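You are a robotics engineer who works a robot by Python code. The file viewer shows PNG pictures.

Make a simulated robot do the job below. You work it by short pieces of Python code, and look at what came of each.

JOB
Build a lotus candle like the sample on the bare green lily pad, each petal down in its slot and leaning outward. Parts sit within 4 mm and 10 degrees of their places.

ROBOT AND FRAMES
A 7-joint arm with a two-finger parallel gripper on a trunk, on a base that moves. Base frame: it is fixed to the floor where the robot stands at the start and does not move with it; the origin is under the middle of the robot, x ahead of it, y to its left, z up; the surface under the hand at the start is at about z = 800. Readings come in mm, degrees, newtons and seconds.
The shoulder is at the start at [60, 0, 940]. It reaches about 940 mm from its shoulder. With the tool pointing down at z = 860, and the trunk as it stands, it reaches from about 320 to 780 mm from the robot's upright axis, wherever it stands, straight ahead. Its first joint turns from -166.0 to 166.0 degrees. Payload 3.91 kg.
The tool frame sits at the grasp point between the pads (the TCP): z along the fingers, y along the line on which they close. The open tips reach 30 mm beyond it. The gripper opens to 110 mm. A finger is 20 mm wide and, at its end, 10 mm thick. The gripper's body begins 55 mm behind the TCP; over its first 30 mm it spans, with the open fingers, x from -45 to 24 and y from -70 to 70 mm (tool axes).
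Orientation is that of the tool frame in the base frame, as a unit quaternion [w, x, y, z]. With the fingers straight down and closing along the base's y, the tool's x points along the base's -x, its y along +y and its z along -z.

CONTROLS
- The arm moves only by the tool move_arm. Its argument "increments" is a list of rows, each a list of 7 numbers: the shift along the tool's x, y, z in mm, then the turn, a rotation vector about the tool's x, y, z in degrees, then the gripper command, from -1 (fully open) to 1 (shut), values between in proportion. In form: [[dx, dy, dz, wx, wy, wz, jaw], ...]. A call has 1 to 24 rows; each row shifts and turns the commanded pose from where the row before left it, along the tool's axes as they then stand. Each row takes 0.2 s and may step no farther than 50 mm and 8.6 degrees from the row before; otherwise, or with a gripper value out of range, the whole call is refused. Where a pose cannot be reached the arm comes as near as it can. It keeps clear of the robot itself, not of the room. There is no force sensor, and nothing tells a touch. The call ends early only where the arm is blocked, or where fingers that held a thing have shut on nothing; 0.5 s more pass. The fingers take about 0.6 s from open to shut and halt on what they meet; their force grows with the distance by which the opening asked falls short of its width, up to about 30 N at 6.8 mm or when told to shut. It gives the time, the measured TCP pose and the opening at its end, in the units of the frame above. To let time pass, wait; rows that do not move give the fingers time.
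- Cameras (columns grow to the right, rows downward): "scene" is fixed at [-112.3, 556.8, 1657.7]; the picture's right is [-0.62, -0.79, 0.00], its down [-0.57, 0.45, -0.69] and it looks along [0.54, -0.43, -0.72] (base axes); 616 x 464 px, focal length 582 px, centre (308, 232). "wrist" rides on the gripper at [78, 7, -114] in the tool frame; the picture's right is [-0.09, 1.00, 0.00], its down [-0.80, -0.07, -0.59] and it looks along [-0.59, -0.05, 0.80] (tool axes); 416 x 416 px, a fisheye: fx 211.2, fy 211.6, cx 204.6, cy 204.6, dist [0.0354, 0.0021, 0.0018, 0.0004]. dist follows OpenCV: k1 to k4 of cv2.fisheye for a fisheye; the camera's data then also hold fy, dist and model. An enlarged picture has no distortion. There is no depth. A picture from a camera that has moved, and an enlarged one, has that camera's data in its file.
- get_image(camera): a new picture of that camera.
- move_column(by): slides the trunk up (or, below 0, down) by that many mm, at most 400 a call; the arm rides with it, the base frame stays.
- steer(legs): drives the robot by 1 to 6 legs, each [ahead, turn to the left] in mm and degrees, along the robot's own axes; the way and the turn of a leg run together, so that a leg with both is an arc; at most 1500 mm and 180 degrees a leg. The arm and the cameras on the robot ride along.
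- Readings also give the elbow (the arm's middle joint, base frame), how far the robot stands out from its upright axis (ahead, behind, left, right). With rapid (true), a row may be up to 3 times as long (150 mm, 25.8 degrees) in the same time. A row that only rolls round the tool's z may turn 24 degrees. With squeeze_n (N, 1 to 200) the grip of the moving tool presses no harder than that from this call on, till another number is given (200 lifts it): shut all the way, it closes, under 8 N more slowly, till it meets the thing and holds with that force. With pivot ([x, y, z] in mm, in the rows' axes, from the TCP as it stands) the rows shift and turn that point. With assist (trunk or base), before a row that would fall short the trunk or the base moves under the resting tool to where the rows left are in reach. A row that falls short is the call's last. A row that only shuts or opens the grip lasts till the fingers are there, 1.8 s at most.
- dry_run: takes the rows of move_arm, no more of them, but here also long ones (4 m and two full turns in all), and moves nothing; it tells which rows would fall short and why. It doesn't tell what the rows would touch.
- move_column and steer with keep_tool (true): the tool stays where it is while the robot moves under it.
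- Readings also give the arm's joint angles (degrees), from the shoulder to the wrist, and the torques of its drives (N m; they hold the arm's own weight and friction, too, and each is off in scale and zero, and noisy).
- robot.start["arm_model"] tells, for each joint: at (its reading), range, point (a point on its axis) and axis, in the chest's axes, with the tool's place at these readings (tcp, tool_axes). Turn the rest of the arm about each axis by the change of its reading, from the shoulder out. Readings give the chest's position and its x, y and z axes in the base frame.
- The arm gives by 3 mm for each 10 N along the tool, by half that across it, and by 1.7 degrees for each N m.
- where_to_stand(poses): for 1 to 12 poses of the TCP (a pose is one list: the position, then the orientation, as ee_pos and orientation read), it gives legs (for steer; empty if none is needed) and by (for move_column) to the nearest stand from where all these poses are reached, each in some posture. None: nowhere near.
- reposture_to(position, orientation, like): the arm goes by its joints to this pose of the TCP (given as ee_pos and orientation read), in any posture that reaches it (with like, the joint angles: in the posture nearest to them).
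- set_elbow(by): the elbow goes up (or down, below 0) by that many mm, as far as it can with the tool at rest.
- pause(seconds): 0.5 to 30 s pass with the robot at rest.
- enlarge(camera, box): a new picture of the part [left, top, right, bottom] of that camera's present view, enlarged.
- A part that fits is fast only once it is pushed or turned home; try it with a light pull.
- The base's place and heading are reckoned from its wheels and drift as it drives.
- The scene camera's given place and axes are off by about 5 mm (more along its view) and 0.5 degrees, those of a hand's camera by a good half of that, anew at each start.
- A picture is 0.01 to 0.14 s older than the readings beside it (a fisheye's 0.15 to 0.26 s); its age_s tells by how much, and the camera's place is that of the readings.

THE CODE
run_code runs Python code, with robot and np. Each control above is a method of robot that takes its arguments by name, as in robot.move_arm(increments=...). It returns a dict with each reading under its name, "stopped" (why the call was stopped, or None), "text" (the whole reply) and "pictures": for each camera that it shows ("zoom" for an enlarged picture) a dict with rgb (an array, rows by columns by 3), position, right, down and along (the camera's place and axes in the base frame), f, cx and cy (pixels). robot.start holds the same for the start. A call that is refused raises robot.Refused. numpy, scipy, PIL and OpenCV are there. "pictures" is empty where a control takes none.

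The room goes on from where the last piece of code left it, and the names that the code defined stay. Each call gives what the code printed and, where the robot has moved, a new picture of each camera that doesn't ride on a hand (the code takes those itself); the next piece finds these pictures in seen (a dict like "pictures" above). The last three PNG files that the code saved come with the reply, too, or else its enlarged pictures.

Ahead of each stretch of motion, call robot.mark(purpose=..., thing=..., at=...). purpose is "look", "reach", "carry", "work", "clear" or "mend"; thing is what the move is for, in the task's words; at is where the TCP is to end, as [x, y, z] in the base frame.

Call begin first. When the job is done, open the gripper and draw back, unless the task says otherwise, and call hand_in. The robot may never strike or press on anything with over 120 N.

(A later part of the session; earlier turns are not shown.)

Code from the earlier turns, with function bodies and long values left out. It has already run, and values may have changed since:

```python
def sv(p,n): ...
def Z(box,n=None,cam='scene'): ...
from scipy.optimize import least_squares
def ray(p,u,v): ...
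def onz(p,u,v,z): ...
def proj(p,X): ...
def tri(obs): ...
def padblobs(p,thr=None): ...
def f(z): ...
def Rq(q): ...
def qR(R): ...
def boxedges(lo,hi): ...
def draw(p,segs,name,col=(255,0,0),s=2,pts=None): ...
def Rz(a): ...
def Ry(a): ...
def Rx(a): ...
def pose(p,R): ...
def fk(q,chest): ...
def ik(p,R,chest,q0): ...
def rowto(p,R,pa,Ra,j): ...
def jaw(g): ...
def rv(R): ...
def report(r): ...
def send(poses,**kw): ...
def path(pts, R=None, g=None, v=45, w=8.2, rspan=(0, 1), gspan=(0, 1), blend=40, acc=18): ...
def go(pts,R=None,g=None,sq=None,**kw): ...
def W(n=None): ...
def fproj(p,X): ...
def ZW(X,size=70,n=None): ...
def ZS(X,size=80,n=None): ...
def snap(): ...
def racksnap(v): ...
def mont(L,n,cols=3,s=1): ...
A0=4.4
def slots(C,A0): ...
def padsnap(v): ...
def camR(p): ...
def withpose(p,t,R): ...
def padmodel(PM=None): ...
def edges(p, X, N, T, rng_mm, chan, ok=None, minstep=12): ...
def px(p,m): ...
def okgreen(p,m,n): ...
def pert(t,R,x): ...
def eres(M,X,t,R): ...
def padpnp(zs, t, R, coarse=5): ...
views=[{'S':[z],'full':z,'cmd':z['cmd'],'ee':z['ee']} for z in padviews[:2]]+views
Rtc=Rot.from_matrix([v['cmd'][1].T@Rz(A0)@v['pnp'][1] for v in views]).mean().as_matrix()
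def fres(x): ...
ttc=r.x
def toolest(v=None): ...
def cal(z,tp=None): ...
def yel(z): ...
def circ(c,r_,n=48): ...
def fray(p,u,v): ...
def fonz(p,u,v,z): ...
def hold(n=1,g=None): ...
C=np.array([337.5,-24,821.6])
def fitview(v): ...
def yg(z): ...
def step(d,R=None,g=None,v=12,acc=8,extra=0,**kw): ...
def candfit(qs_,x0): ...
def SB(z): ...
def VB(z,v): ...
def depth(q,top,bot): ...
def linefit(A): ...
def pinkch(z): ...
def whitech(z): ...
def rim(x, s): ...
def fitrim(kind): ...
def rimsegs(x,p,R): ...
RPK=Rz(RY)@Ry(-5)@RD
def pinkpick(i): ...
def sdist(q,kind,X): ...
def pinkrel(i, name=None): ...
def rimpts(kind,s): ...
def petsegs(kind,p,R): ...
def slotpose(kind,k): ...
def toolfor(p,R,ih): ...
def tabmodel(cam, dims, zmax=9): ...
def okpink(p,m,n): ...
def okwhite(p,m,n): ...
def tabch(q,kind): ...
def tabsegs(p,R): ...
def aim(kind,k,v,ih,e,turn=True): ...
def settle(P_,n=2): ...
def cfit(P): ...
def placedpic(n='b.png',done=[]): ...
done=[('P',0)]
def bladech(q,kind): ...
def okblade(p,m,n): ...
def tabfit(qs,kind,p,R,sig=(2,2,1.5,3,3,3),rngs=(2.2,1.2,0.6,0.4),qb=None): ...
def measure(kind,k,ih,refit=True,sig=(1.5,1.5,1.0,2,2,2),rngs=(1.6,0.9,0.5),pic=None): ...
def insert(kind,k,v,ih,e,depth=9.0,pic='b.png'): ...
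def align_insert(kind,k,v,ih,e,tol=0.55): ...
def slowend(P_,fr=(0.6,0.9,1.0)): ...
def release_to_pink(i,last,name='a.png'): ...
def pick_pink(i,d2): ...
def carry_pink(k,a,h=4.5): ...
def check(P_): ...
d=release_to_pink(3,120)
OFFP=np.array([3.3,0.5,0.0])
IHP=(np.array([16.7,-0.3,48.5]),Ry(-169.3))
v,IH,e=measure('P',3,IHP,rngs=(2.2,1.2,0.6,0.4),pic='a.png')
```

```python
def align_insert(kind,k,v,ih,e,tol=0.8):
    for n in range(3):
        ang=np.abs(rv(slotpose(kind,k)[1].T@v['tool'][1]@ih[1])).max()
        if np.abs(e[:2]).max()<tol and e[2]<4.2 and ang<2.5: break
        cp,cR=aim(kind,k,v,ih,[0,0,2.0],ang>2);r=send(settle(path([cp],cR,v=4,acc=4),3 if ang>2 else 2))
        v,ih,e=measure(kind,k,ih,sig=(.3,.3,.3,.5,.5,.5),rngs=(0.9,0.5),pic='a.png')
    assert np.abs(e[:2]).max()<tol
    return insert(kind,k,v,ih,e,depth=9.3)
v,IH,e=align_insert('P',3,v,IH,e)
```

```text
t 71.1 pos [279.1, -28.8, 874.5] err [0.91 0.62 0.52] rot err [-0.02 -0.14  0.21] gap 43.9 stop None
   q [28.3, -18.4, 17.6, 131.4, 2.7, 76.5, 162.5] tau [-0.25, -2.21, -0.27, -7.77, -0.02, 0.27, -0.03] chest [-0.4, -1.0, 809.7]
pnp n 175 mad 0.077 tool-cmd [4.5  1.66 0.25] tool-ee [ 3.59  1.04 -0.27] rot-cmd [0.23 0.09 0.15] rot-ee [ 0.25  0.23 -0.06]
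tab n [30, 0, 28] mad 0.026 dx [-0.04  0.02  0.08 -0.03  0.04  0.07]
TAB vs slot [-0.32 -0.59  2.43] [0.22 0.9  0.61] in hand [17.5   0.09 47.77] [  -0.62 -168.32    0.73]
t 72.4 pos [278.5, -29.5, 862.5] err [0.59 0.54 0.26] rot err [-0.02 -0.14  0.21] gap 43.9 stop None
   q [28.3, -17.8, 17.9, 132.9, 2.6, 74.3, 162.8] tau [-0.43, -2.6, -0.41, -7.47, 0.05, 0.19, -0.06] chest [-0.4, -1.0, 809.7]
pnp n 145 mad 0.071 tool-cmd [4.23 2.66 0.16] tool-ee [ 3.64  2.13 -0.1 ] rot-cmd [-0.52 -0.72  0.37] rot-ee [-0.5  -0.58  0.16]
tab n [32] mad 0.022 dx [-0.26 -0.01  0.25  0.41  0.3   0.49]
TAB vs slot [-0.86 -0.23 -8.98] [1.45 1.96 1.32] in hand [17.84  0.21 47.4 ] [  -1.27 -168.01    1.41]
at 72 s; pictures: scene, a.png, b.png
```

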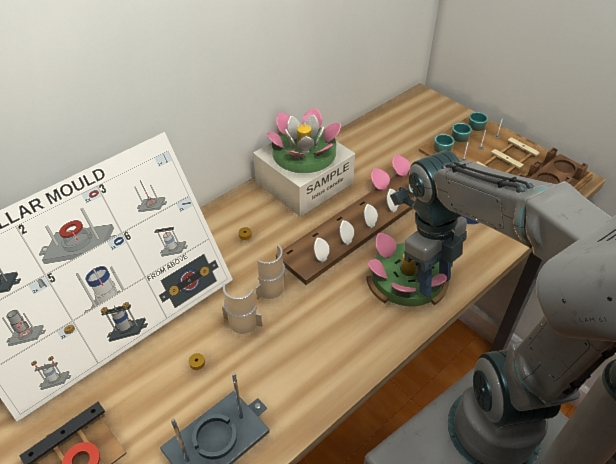

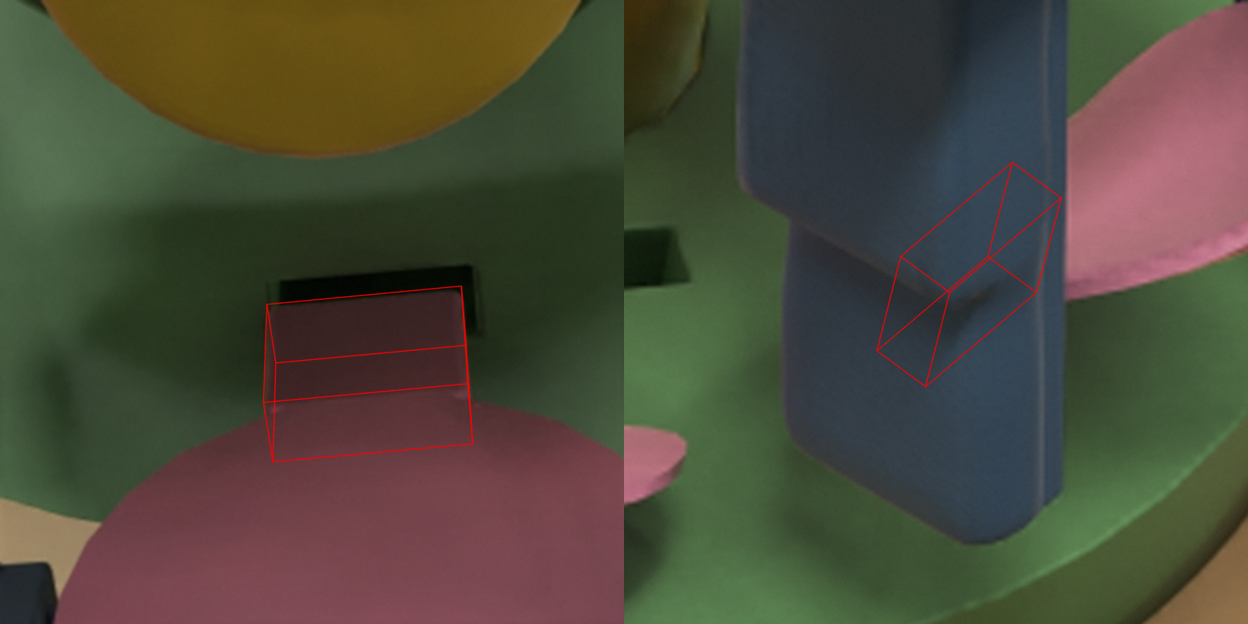

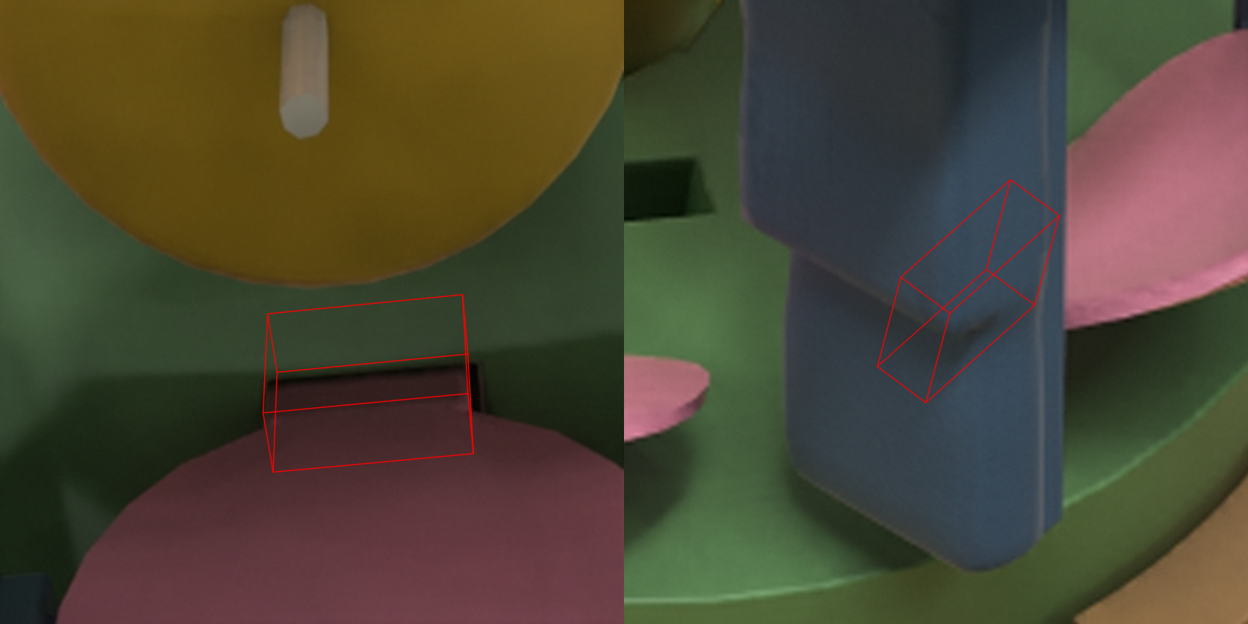

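```python
done.append(('P',3));OFFR=np.array([1.8,0.2,0.0])
d=release_to_pink(4,-180);placedpic('b.png',done)
```

```text
t 73.0 pos [278.5, -29.4, 862.4] err [0.59 0.64 0.16] rot err [-0.02 -0.14  0.21] gap 51.1 stop None
   q [28.3, -17.8, 17.9, 132.9, 2.6, 74.3, 162.9] tau [-0.14, -2.59, -0.55, -7.59, -0.01, 0.29, -0.04] chest [-0.4, -1.0, 809.7]
t 79.9 pos [549.3, -149.5, 854.0] err [ 1.16  0.62 -0.23] rot err [ 0.27 -0.04 -0.12] gap 56.9 stop None
   q [18.8, 18.6, 1.3, 94.0, 1.8, 62.8, -22.7] tau [-0.31, -17.26, 0.5, -8.23, 0.08, -0.01, -0.05] chest [-0.3, -1.1, 809.7]
petal offset [-1.46 -0.12  0.  ] 0.19
at 80 s; pictures: scene, a.png, b.png
```

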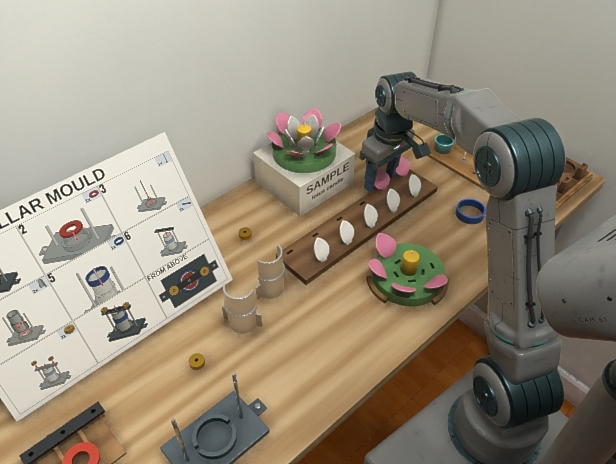

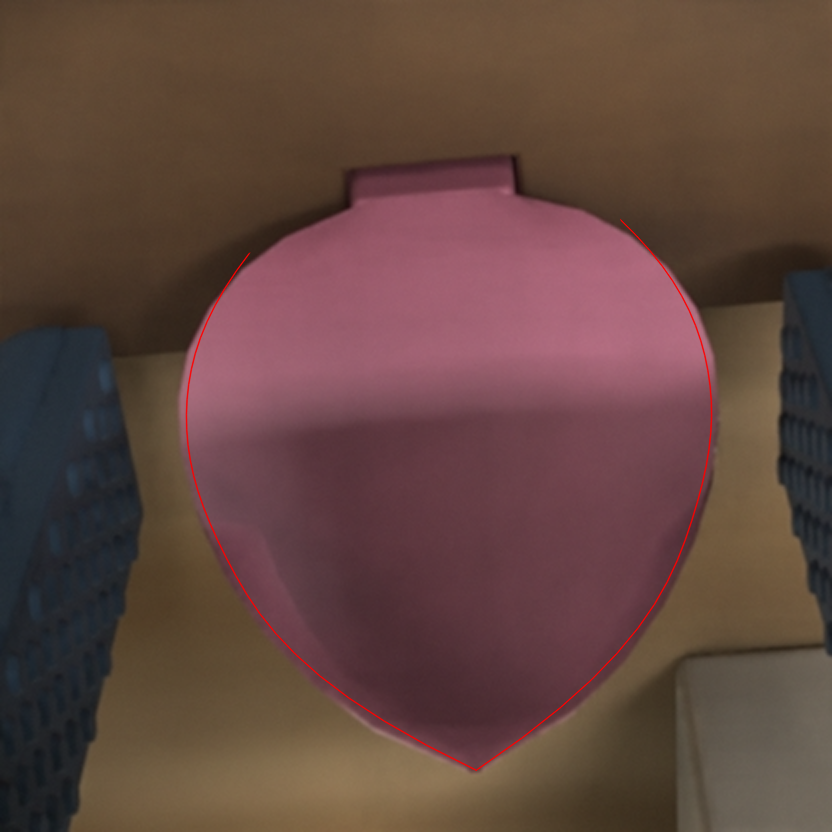

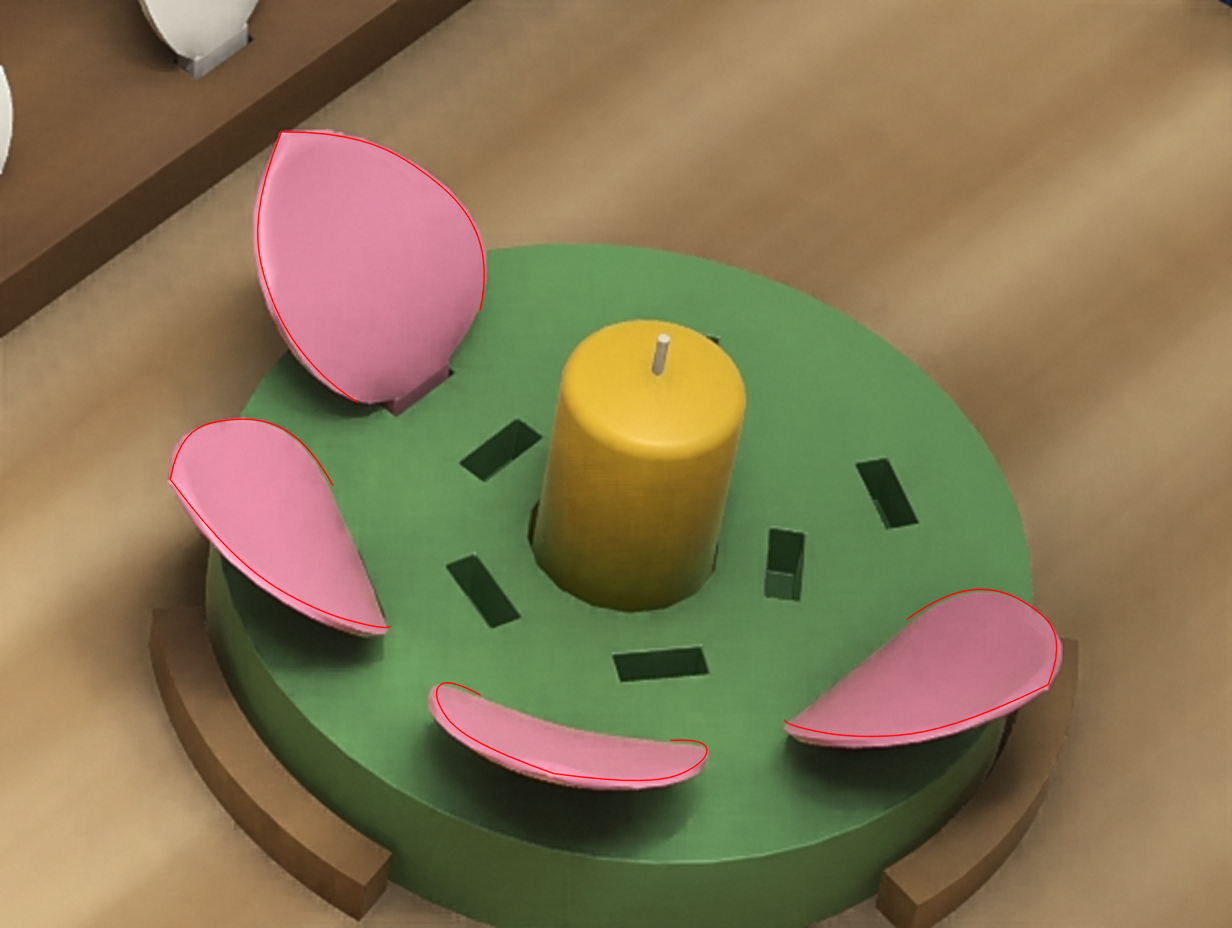

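```python
def okrim(p,m,n):
    a=px(p,m+4*n);b=px(p,m-4*n);return a[0]>1.08*a[1] and a[1]>1.1*a[2] and a[2]>0.35*a[0] and b[1]>1.1*b[0]
aa=np.radians(np.arange(0,360,2.0));NR=np.stack([np.cos(aa),np.sin(aa),0*aa],1)
def rimmeas(zs,t,R,Rr,rng):
    keep=np.nonzero(NR@t<Rr-5)[0];M=[]
    for z in zs:
        im=z['rgb'].astype(float);E=edges(withpose(z,t,R),NR[keep]*Rr-[0,0,0.4],NR[keep],np.cross(NR[keep],[0,0,1.]),rng,im[...,0]-im[...,1],okrim,6)
        if len(E): E[:,0]=keep[E[:,0].astype(int)];M.append((z,E))
    return M
rr=[]
for v_ in views[4:]:
    M=rimmeas([z for z in v_['S'] if z],*v_['pnp'],67.8,1.2)
    if M:
        r_=least_squares(lambda x:eres(M,NR*x[0]-[0,0,0.4],*v_['pnp']),[67.8],loss='soft_l1',f_scale=0.1);rr.append((r_.x[0],len(r_.fun),np.median(np.abs(r_.fun))))
print(np.array(rr).T);RR_=np.median(np.array(rr)[:,0])
def padsnap(v):
    v['S']=[]
    for c in [c for c,a in slots(C,A0)]+[C+Rz(A0+30+60*k)@[64,0,0] for k in range(6)]:
        u=fproj(v['full'],c)[0]
        if u[1]>235 or u[1]<5 or np.hypot(*(u-204.6))>200: continue
        v['S'].append(ZW(c,50))
def fitview(v):
    p,R=toolest(v);t=Rz(-A0)@(p+OFFP*0.8+R@ttc-C);Rc0=Rz(-A0)@R@Rtc;Rc=Rc0
    zs=v['S'];X,N=padmodel();T=np.cross(N,[0,0,1.]);G=[z['rgb'][...,1].astype(float) for z in zs];XR=NR*RR_-[0,0,0.4];t0=t.copy()
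    for rng in(3.5,2.2,1.2,0.7,0.45):
        M=[(z,edges(withpose(z,t,Rc),X,N,T,min(rng,2.8),g,okgreen,8)) for z,g in zip(zs,G)];M=[m for m in M if len(m[1])];M2=rimmeas(zs,t,Rc,RR_,rng)
        def res(x):
            tt,RR=pert(t,Rc,x);return np.r_[eres(M,X,tt,RR),eres(M2,XR,tt,RR)*0.7 if M2 else [],np.tile(rv(Rc0.T@RR)*0.25,4)]
        r=least_squares(res,np.zeros(6),loss='cauchy',f_scale=rng*0.25);t,Rc=pert(t,Rc,r.x)
    v['M']=M;v['pnp']=(t,Rc)
    Rt=Rz(A0)@Rc@Rtc.T;pt=Rz(A0)@t+C-Rt@ttc;v['tool']=(pt,Rt)
    print('pnp n',sum(len(m[1]) for m in M),sum(len(m[1]) for m in M2),'mad',np.median(np.abs(r.fun)).round(3),'tool-cmd',pt-v['cmd'][0],'tool-ee',pt-v['ee'][0],'rot-cmd',rv(Rt@v['cmd'][1].T))
for v_ in views[-4:]: fitview(dict(v_))
OFFP=np.array([3.7,1.0,0.0]);IHP=(np.array([17.0,-0.2,48.3]),Ry(-169.0))
pick_pink(4,d);carry_pink(4,-120,h=3.5)
v,IH,e=measure('P',4,IHP,rngs=(2.2,1.2,0.6,0.4),pic='a.png');w=W('b.png')
```

```text
[[67.95 67.94 67.95 67.93 67.94 67.92 67.92 67.94 67.93 67.86 67.85 67.89 67.85 67.88 67.87 67.78 67.87 67.81 67.87 67.9  68.07]
 [82.   76.   76.   78.   73.   59.   58.   55.   49.   43.   43.   33.   44.   45.   26.   19.   17.   12.   27.   15.   12.  ]
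 [ 0.07  0.1   0.11  0.09  0.1   0.06  0.07  0.12  0.07  0.06  0.06  0.05  0.04  0.03  0.05  0.04  0.11  0.05  0.09  0.15  0.03]]
pnp n 158 18 mad 0.057 tool-cmd [3.88 0.82 1.07] tool-ee [ 2.99 -1.58  0.74] rot-cmd [ 0.03 -0.57  0.06]
pnp n 193 28 mad 0.056 tool-cmd [ 3.91  1.15 -0.37] tool-ee [ 3.99  1.08 -0.71] rot-cmd [ 0.1  -0.31  0.22]
pnp n 176 23 mad 0.074 tool-cmd [4.16 1.82 0.05] tool-ee [ 3.25  1.2  -0.48] rot-cmd [ 0.07 -0.33  0.22]
pnp n 145 14 mad 0.073 tool-cmd [4.52 2.38 0.55] tool-ee [3.93 1.84 0.3 ] rot-cmd [-0.06 -0.31  0.27]
left to centre [0.35 0.05 0.  ]
t 81.1 pos [549.2, -149.1, 853.8] err [ 1.06  1.02 -0.43] rot err [ 0.27 -0.04 -0.12] gap 43.9 stop None
   q [18.8, 18.5, 1.3, 94.1, 1.7, 62.7, -22.6] tau [-0.02, -16.71, 0.28, -8.22, 0.08, 0.09, -0.02] chest [-0.4, -1.1, 809.7]
22 every row is in reach
t 86.5 pos [310.2, -73.4, 876.4] err [-0.24  0.81  0.64] rot err [0.38 0.11 0.31] gap 43.9 stop None
   q [25.7, -15.9, 14.0, 129.6, -7.1, 68.6, 105.8] tau [-0.07, -3.92, -0.23, -7.8, -0.15, 0.19, -0.04] chest [-0.4, -1.0, 810.1]
pnp n 179 49 mad 0.061 tool-cmd [ 2.88  2.48 -0.52] tool-ee [ 3.13  1.67 -1.17] rot-cmd [ 0.61 -0.01  0.36]
tab n [28, 30, 43] mad 0.044 dx [ 0.55  0.13 -0.15 -0.31 -0.96 -0.28]
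TAB vs slot [-0.46 -1.63  2.76] [-0.56 -0.4   0.09] in hand [16.06 -0.19 48.77] [   0.36 -169.96   -0.5 ]
at 87 s; pictures: scene, a.png, b.png
```

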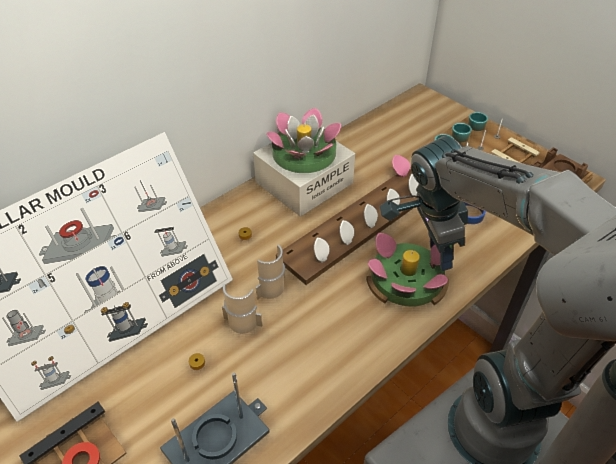

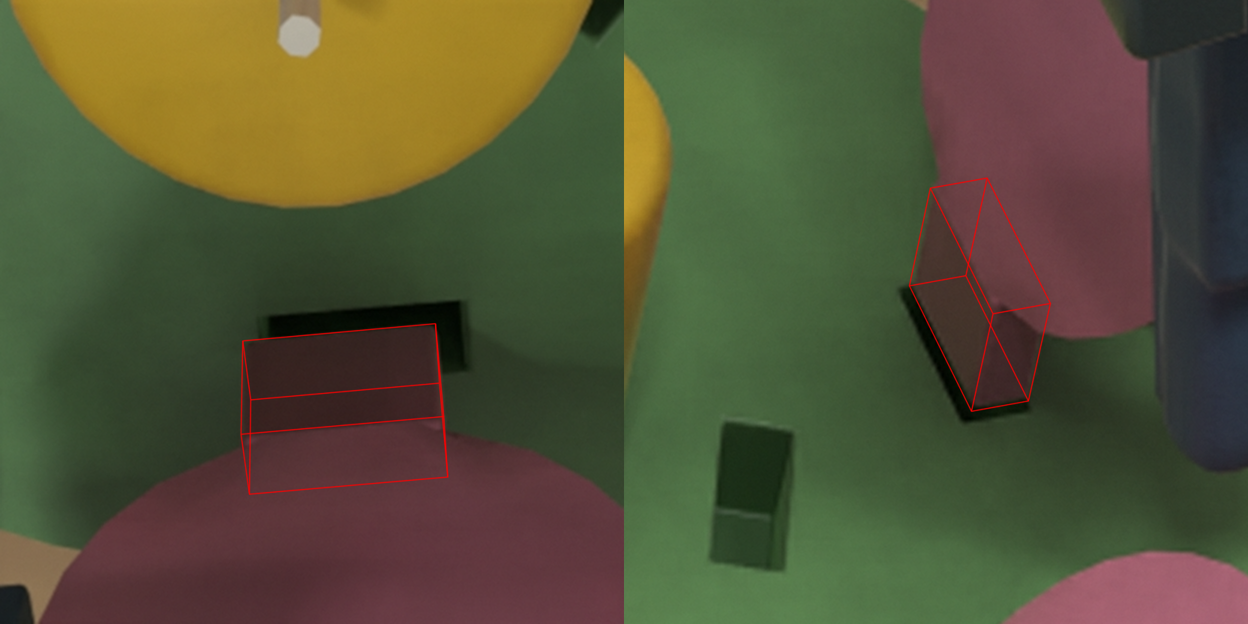

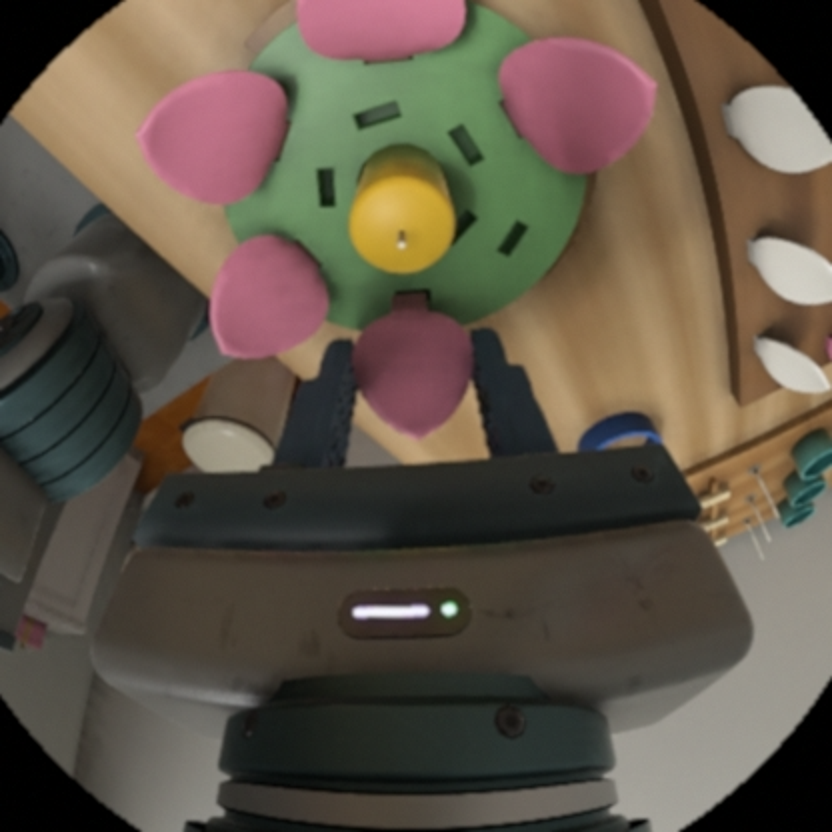

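```python
v,IH,e=align_insert('P',4,v,IH,e)
```

```text
t 87.2 pos [311.3, -74.3, 875.1] err [-0.41  1.03  0.11] rot err [0.38 0.11 0.31] gap 43.9 stop None
   q [25.7, -15.6, 14.0, 129.6, -7.1, 68.4, 105.8] tau [-0.18, -3.73, -0.2, -7.71, -0.17, 0.15, -0.06] chest [-0.4, -1.0, 810.1]
pnp n 177 52 mad 0.06 tool-cmd [ 2.67  2.84 -0.56] tool-ee [ 3.09  1.81 -0.66] rot-cmd [0.65 0.01 0.32]
tab n [28, 30, 43] mad 0.044 dx [-0.02 -0.01 -0.03  0.07  0.15 -0.05]
TAB vs slot [-0.34 -0.34  1.96] [-0.53 -0.23  0.  ] in hand [16.15 -0.15 48.76] [   0.44 -169.81   -0.4 ]
t 88.5 pos [311.9, -74.0, 864.9] err [0.03 1.79 1.17] rot err [0.38 0.11 0.31] gap 43.9 stop None
   q [25.7, -14.9, 14.2, 130.9, -7.4, 66.4, 106.4] tau [-0.43, -4.21, 0.0, -7.65, -0.15, 0.1, -0.02] chest [-0.4, -1.0, 810.1]
pnp n 149 35 mad 0.051 tool-cmd [ 3.11  2.92 -0.02] tool-ee [ 3.09  1.13 -1.19] rot-cmd [0.6  0.02 0.24]
tab n [43] mad 0.022 dx [-0.34 -0.    0.51  0.17  0.68  0.69]
TAB vs slot [-0.89  0.37 -8.17] [-0.35  0.41  0.61] in hand [16.7  -0.16 48.05] [  -0.56 -169.12   -0.05]
at 89 s; pictures: scene, a.png, b.png
```

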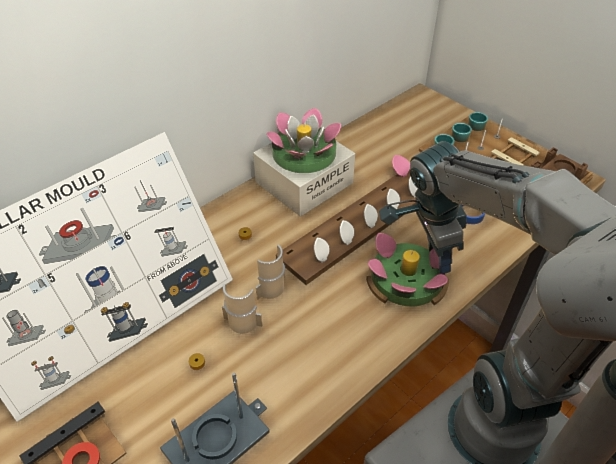

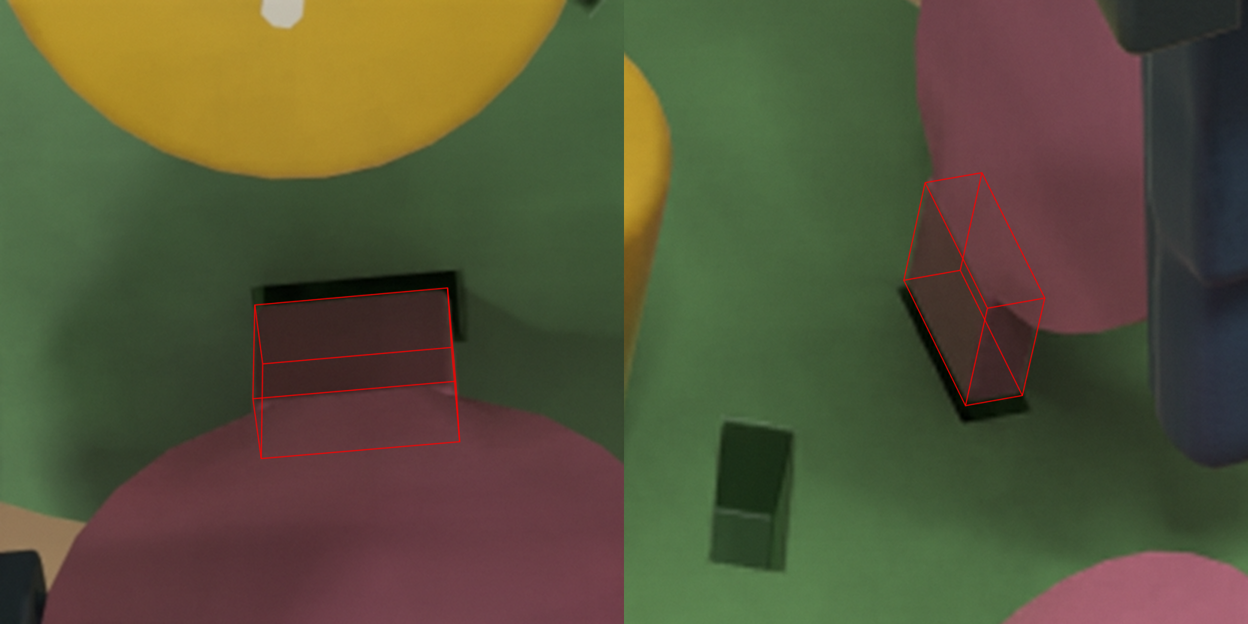

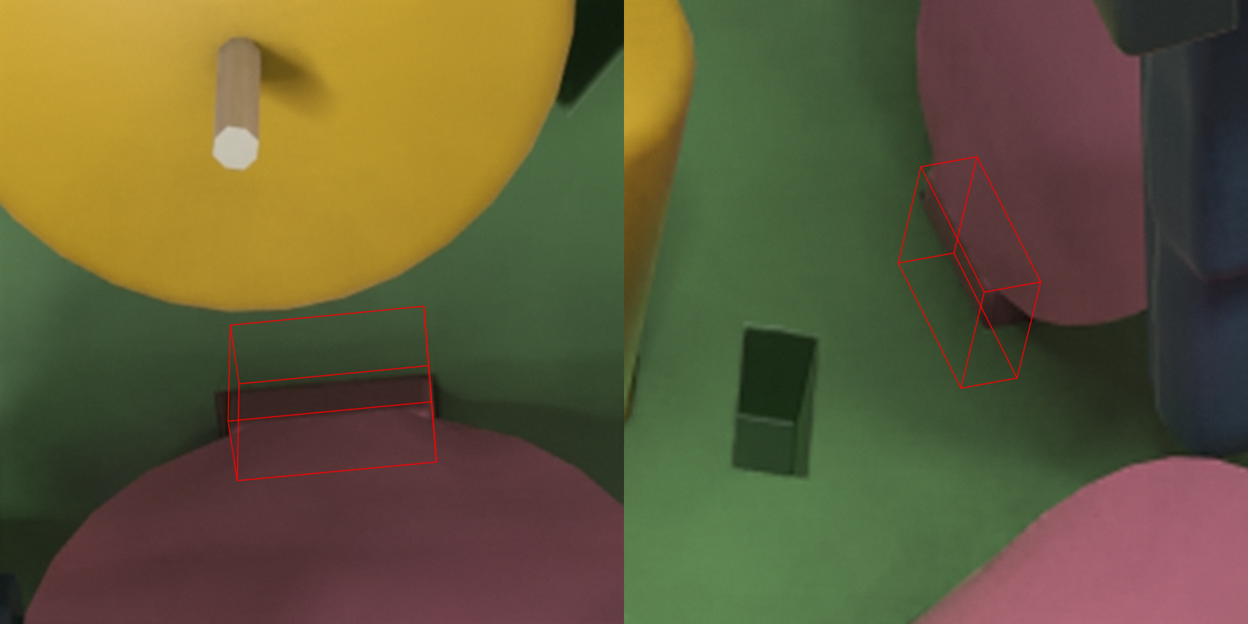

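```python
done.append(('P',4));OFFR=np.array([1.5,0.3,0.0])
d=release_to_pink(5,-120);placedpic('b.png',done)
```

```text
t 89.1 pos [311.8, -73.8, 864.8] err [-0.07  1.99  1.07] rot err [ 0.02 -0.39  0.36] gap 50.6 stop None
   q [25.7, -15.2, 14.3, 131.2, -7.5, 66.0, 106.6] tau [-0.46, -3.75, -0.16, -7.91, -0.17, 0.13, -0.04] chest [-0.4, -1.1, 810.1]
t 94.3 pos [553.6, -216.7, 854.0] err [-0.03  1.32 -0.23] rot err [ 0.04 -0.05  0.1 ] gap 56.8 stop None
   q [24.8, 22.9, 0.1, 87.7, 2.7, 65.2, -30.2] tau [-0.12, -19.27, 0.31, -8.19, 0.07, 0.03, -0.03] chest [-0.3, -1.1, 810.1]
petal offset [ 0.15 -0.3   0.  ] 0.15
at 94 s; pictures: scene, a.png, b.png
```

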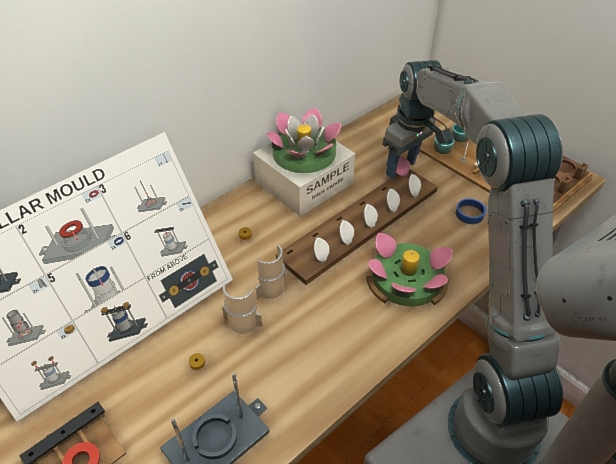

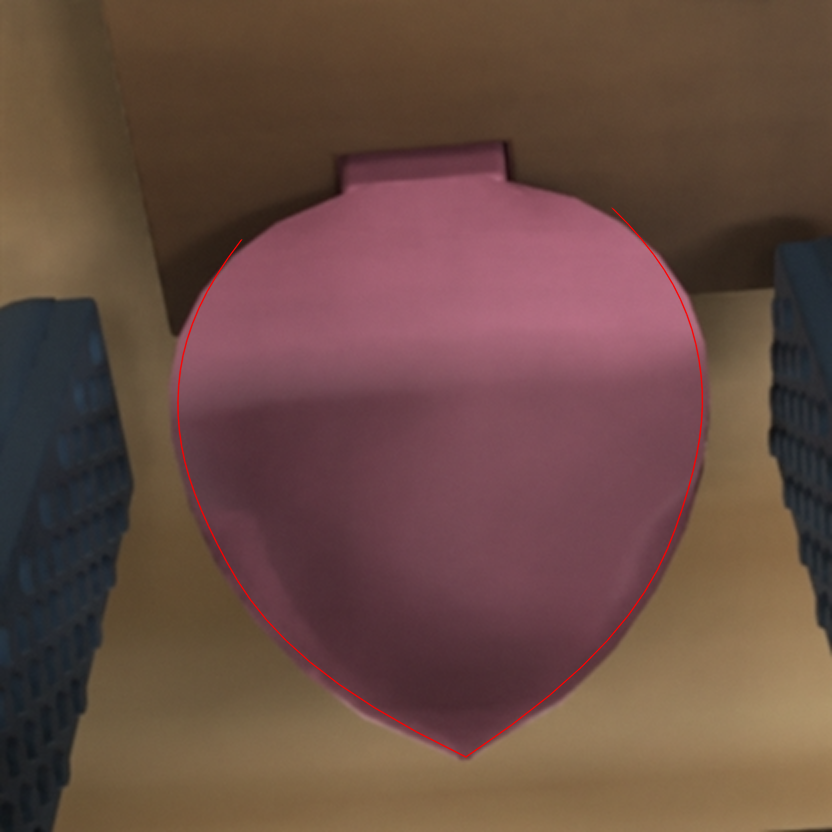

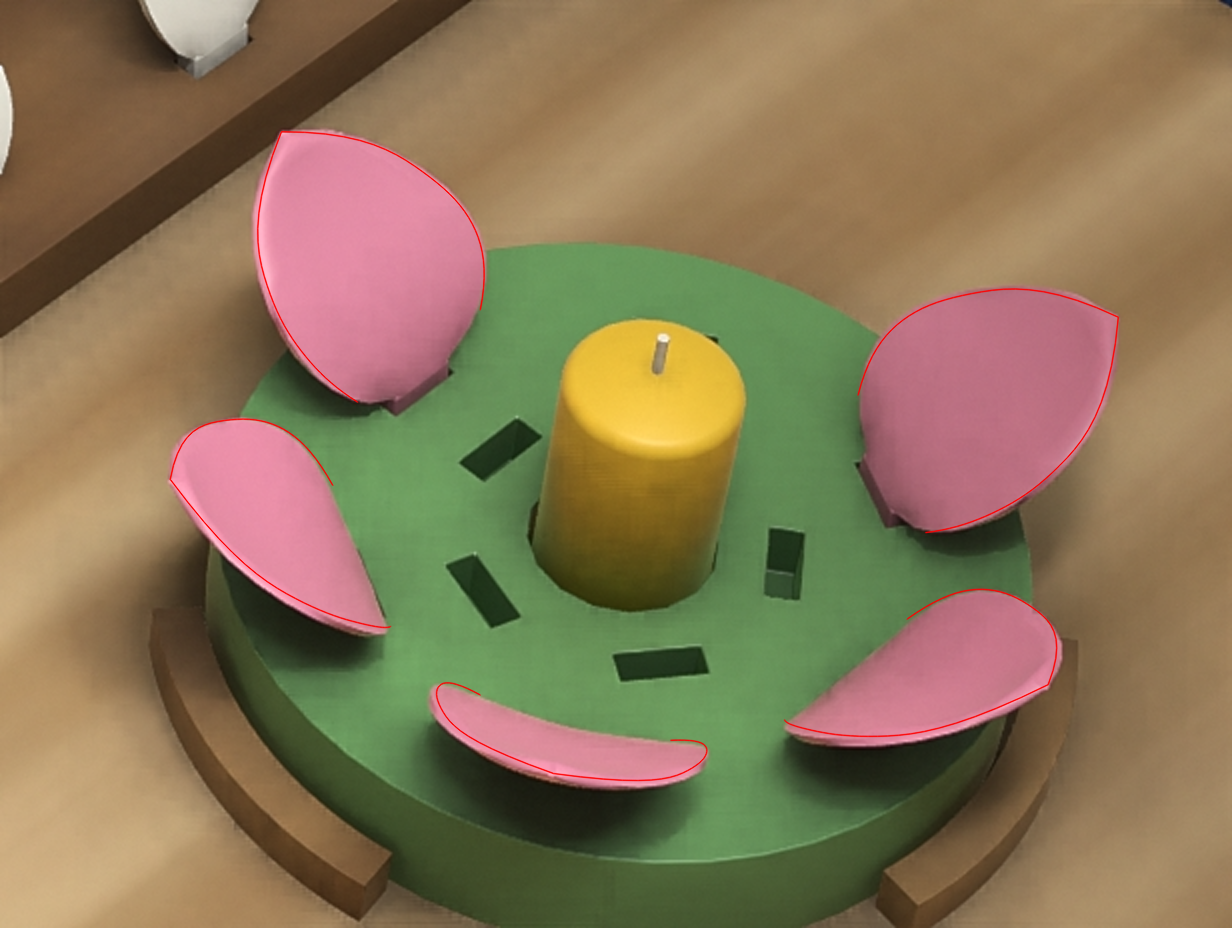

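```python
p=pinkpick(5)+d
r=send([(p,RPK,jaw(52)),(p,RPK,1.0)],squeeze_n=12);assert 41<r['finger_gap']<46
OFFP=np.array([2.3,1.7,0.0])
carry_pink(5,-60,h=3.5)
v,IH,e=measure('P',5,IHP,rngs=(2.2,1.2,0.6,0.4),pic='a.png');w=W('b.png')
```

```text
t 95.5 pos [553.9, -216.1, 853.3] err [-1.39  1.93 -0.93] rot err [0.03 0.07 0.1 ] gap 44.0 stop None
   q [24.7, 22.9, 0.1, 87.6, 2.7, 65.2, -30.1] tau [-0.83, -18.49, 0.23, -8.19, -0.04, 0.11, 0.0] chest [-0.4, -1.1, 810.1]
15 every row is in reach
t 99.2 pos [366.1, -68.5, 875.1] err [-0.04  2.03 -0.66] rot err [ 0.06 -0.05  0.06] gap 44.0 stop None
   q [18.0, -13.0, 9.0, 127.5, -6.9, 57.9, 49.6] tau [-0.28, -5.65, -0.11, -8.28, -0.02, 0.02, -0.07] chest [-0.4, -1.0, 810.1]
pnp n 154 44 mad 0.038 tool-cmd [ 1.49  3.44 -0.42] tool-ee [1.53 1.41 0.24] rot-cmd [0.07 0.13 0.19]
tab n [28, 17, 43] mad 0.037 dx [ 1.02  0.13  0.28 -1.33  1.03 -0.63]
TAB vs slot [-1.49 -0.2   3.53] [-1.4   1.16 -0.44] in hand [16.42 -0.63 47.97] [   0.73 -167.95   -2.04]
at 99 s; pictures: scene, a.png, b.png
```

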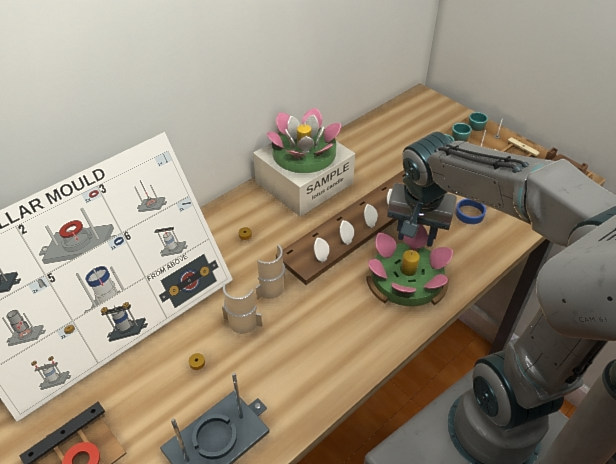

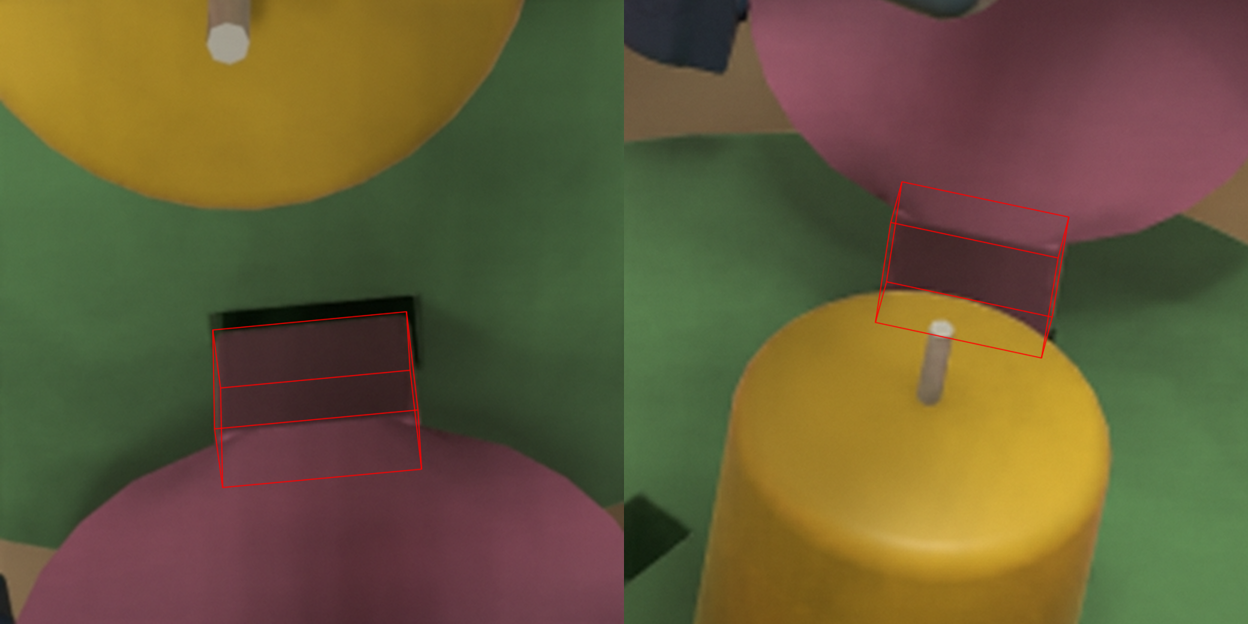

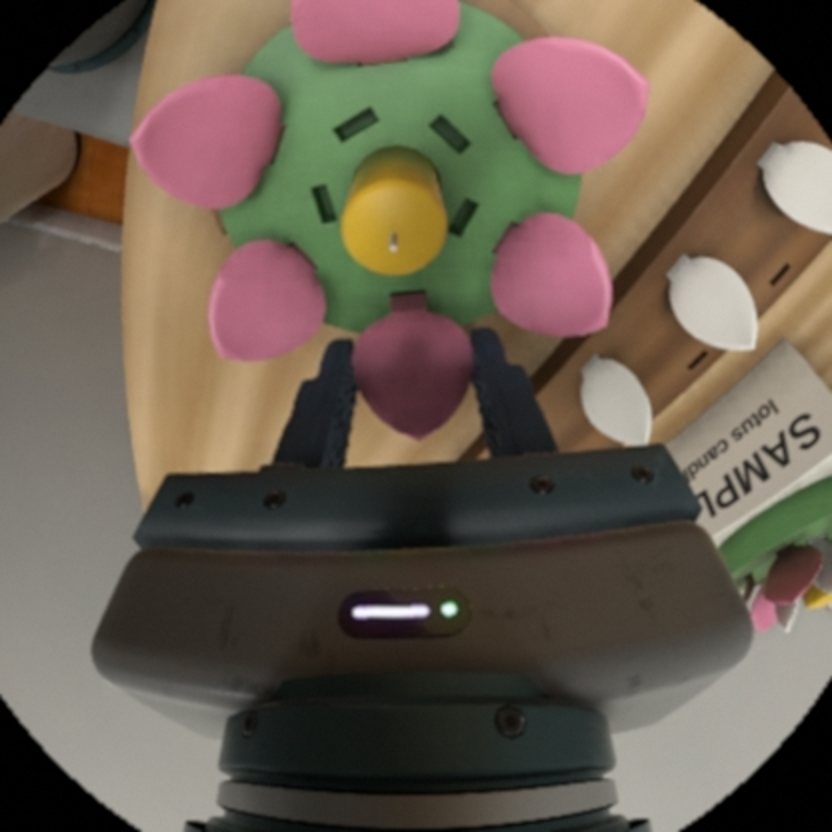

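```python
v,IH,e=align_insert('P',5,v,IH,e)
pt,Rt=v['tool'];z=SB(ZS(pt+[0,0,70],120))
E=boxedges([-24,-60,-100],[24,60,-55])+boxedges([-10,22,0],[10,32,30])+boxedges([-10,-32,0],[10,-22,30])
draw(z,[(pt+Rt@a,pt+Rt@b) for a,b in E],'c.png');
```

```text
t 99.9 pos [366.8, -70.5, 874.1] err [-0.35  1.15 -0.13] rot err [ 0.06 -0.05  0.06] gap 44.0 stop None
   q [18.1, -12.7, 8.9, 127.6, -7.0, 57.6, 49.6] tau [-0.44, -5.34, 0.03, -8.29, -0.12, -0.04, -0.08] chest [-0.4, -1.1, 810.1]
pnp n 169 34 mad 0.042 tool-cmd [ 1.06  3.32 -0.06] tool-ee [1.41 2.17 0.06] rot-cmd [0.19 0.08 0.17]
tab n [28, 18, 43] mad 0.047 dx [-0.02 -0.04 -0.03  0.77  0.02  0.47]
TAB vs slot [-0.24 -0.05  2.33] [-0.51  1.25  0.01] in hand [16.46 -0.36 48.  ] [   0.15 -167.95   -0.83]
t 101.2 pos [366.8, -69.4, 862.4] err [-0.53  2.43 -0.2 ] rot err [ 0.06 -0.05  0.06] gap 44.0 stop None
   q [18.1, -12.0, 9.0, 129.1, -7.3, 55.4, 50.1] tau [-0.41, -5.56, 0.22, -7.88, -0.16, -0.1, -0.02] chest [-0.4, -1.0, 810.1]
pnp n 129 21 mad 0.039 tool-cmd [1.25 3.2  0.69] tool-ee [1.78 0.77 0.89] rot-cmd [0.2  0.14 0.09]
tab n [43] mad 0.022 dx [-0.17 -0.03  0.1  -0.08  0.93  0.46]
TAB vs slot [-0.45 -0.08 -8.29] [-0.63  2.23  0.39] in hand [17.02 -0.5  47.64] [  -0.53 -167.01   -0.87]
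at 101 s; pictures: scene, a.png, b.png, c.png
```

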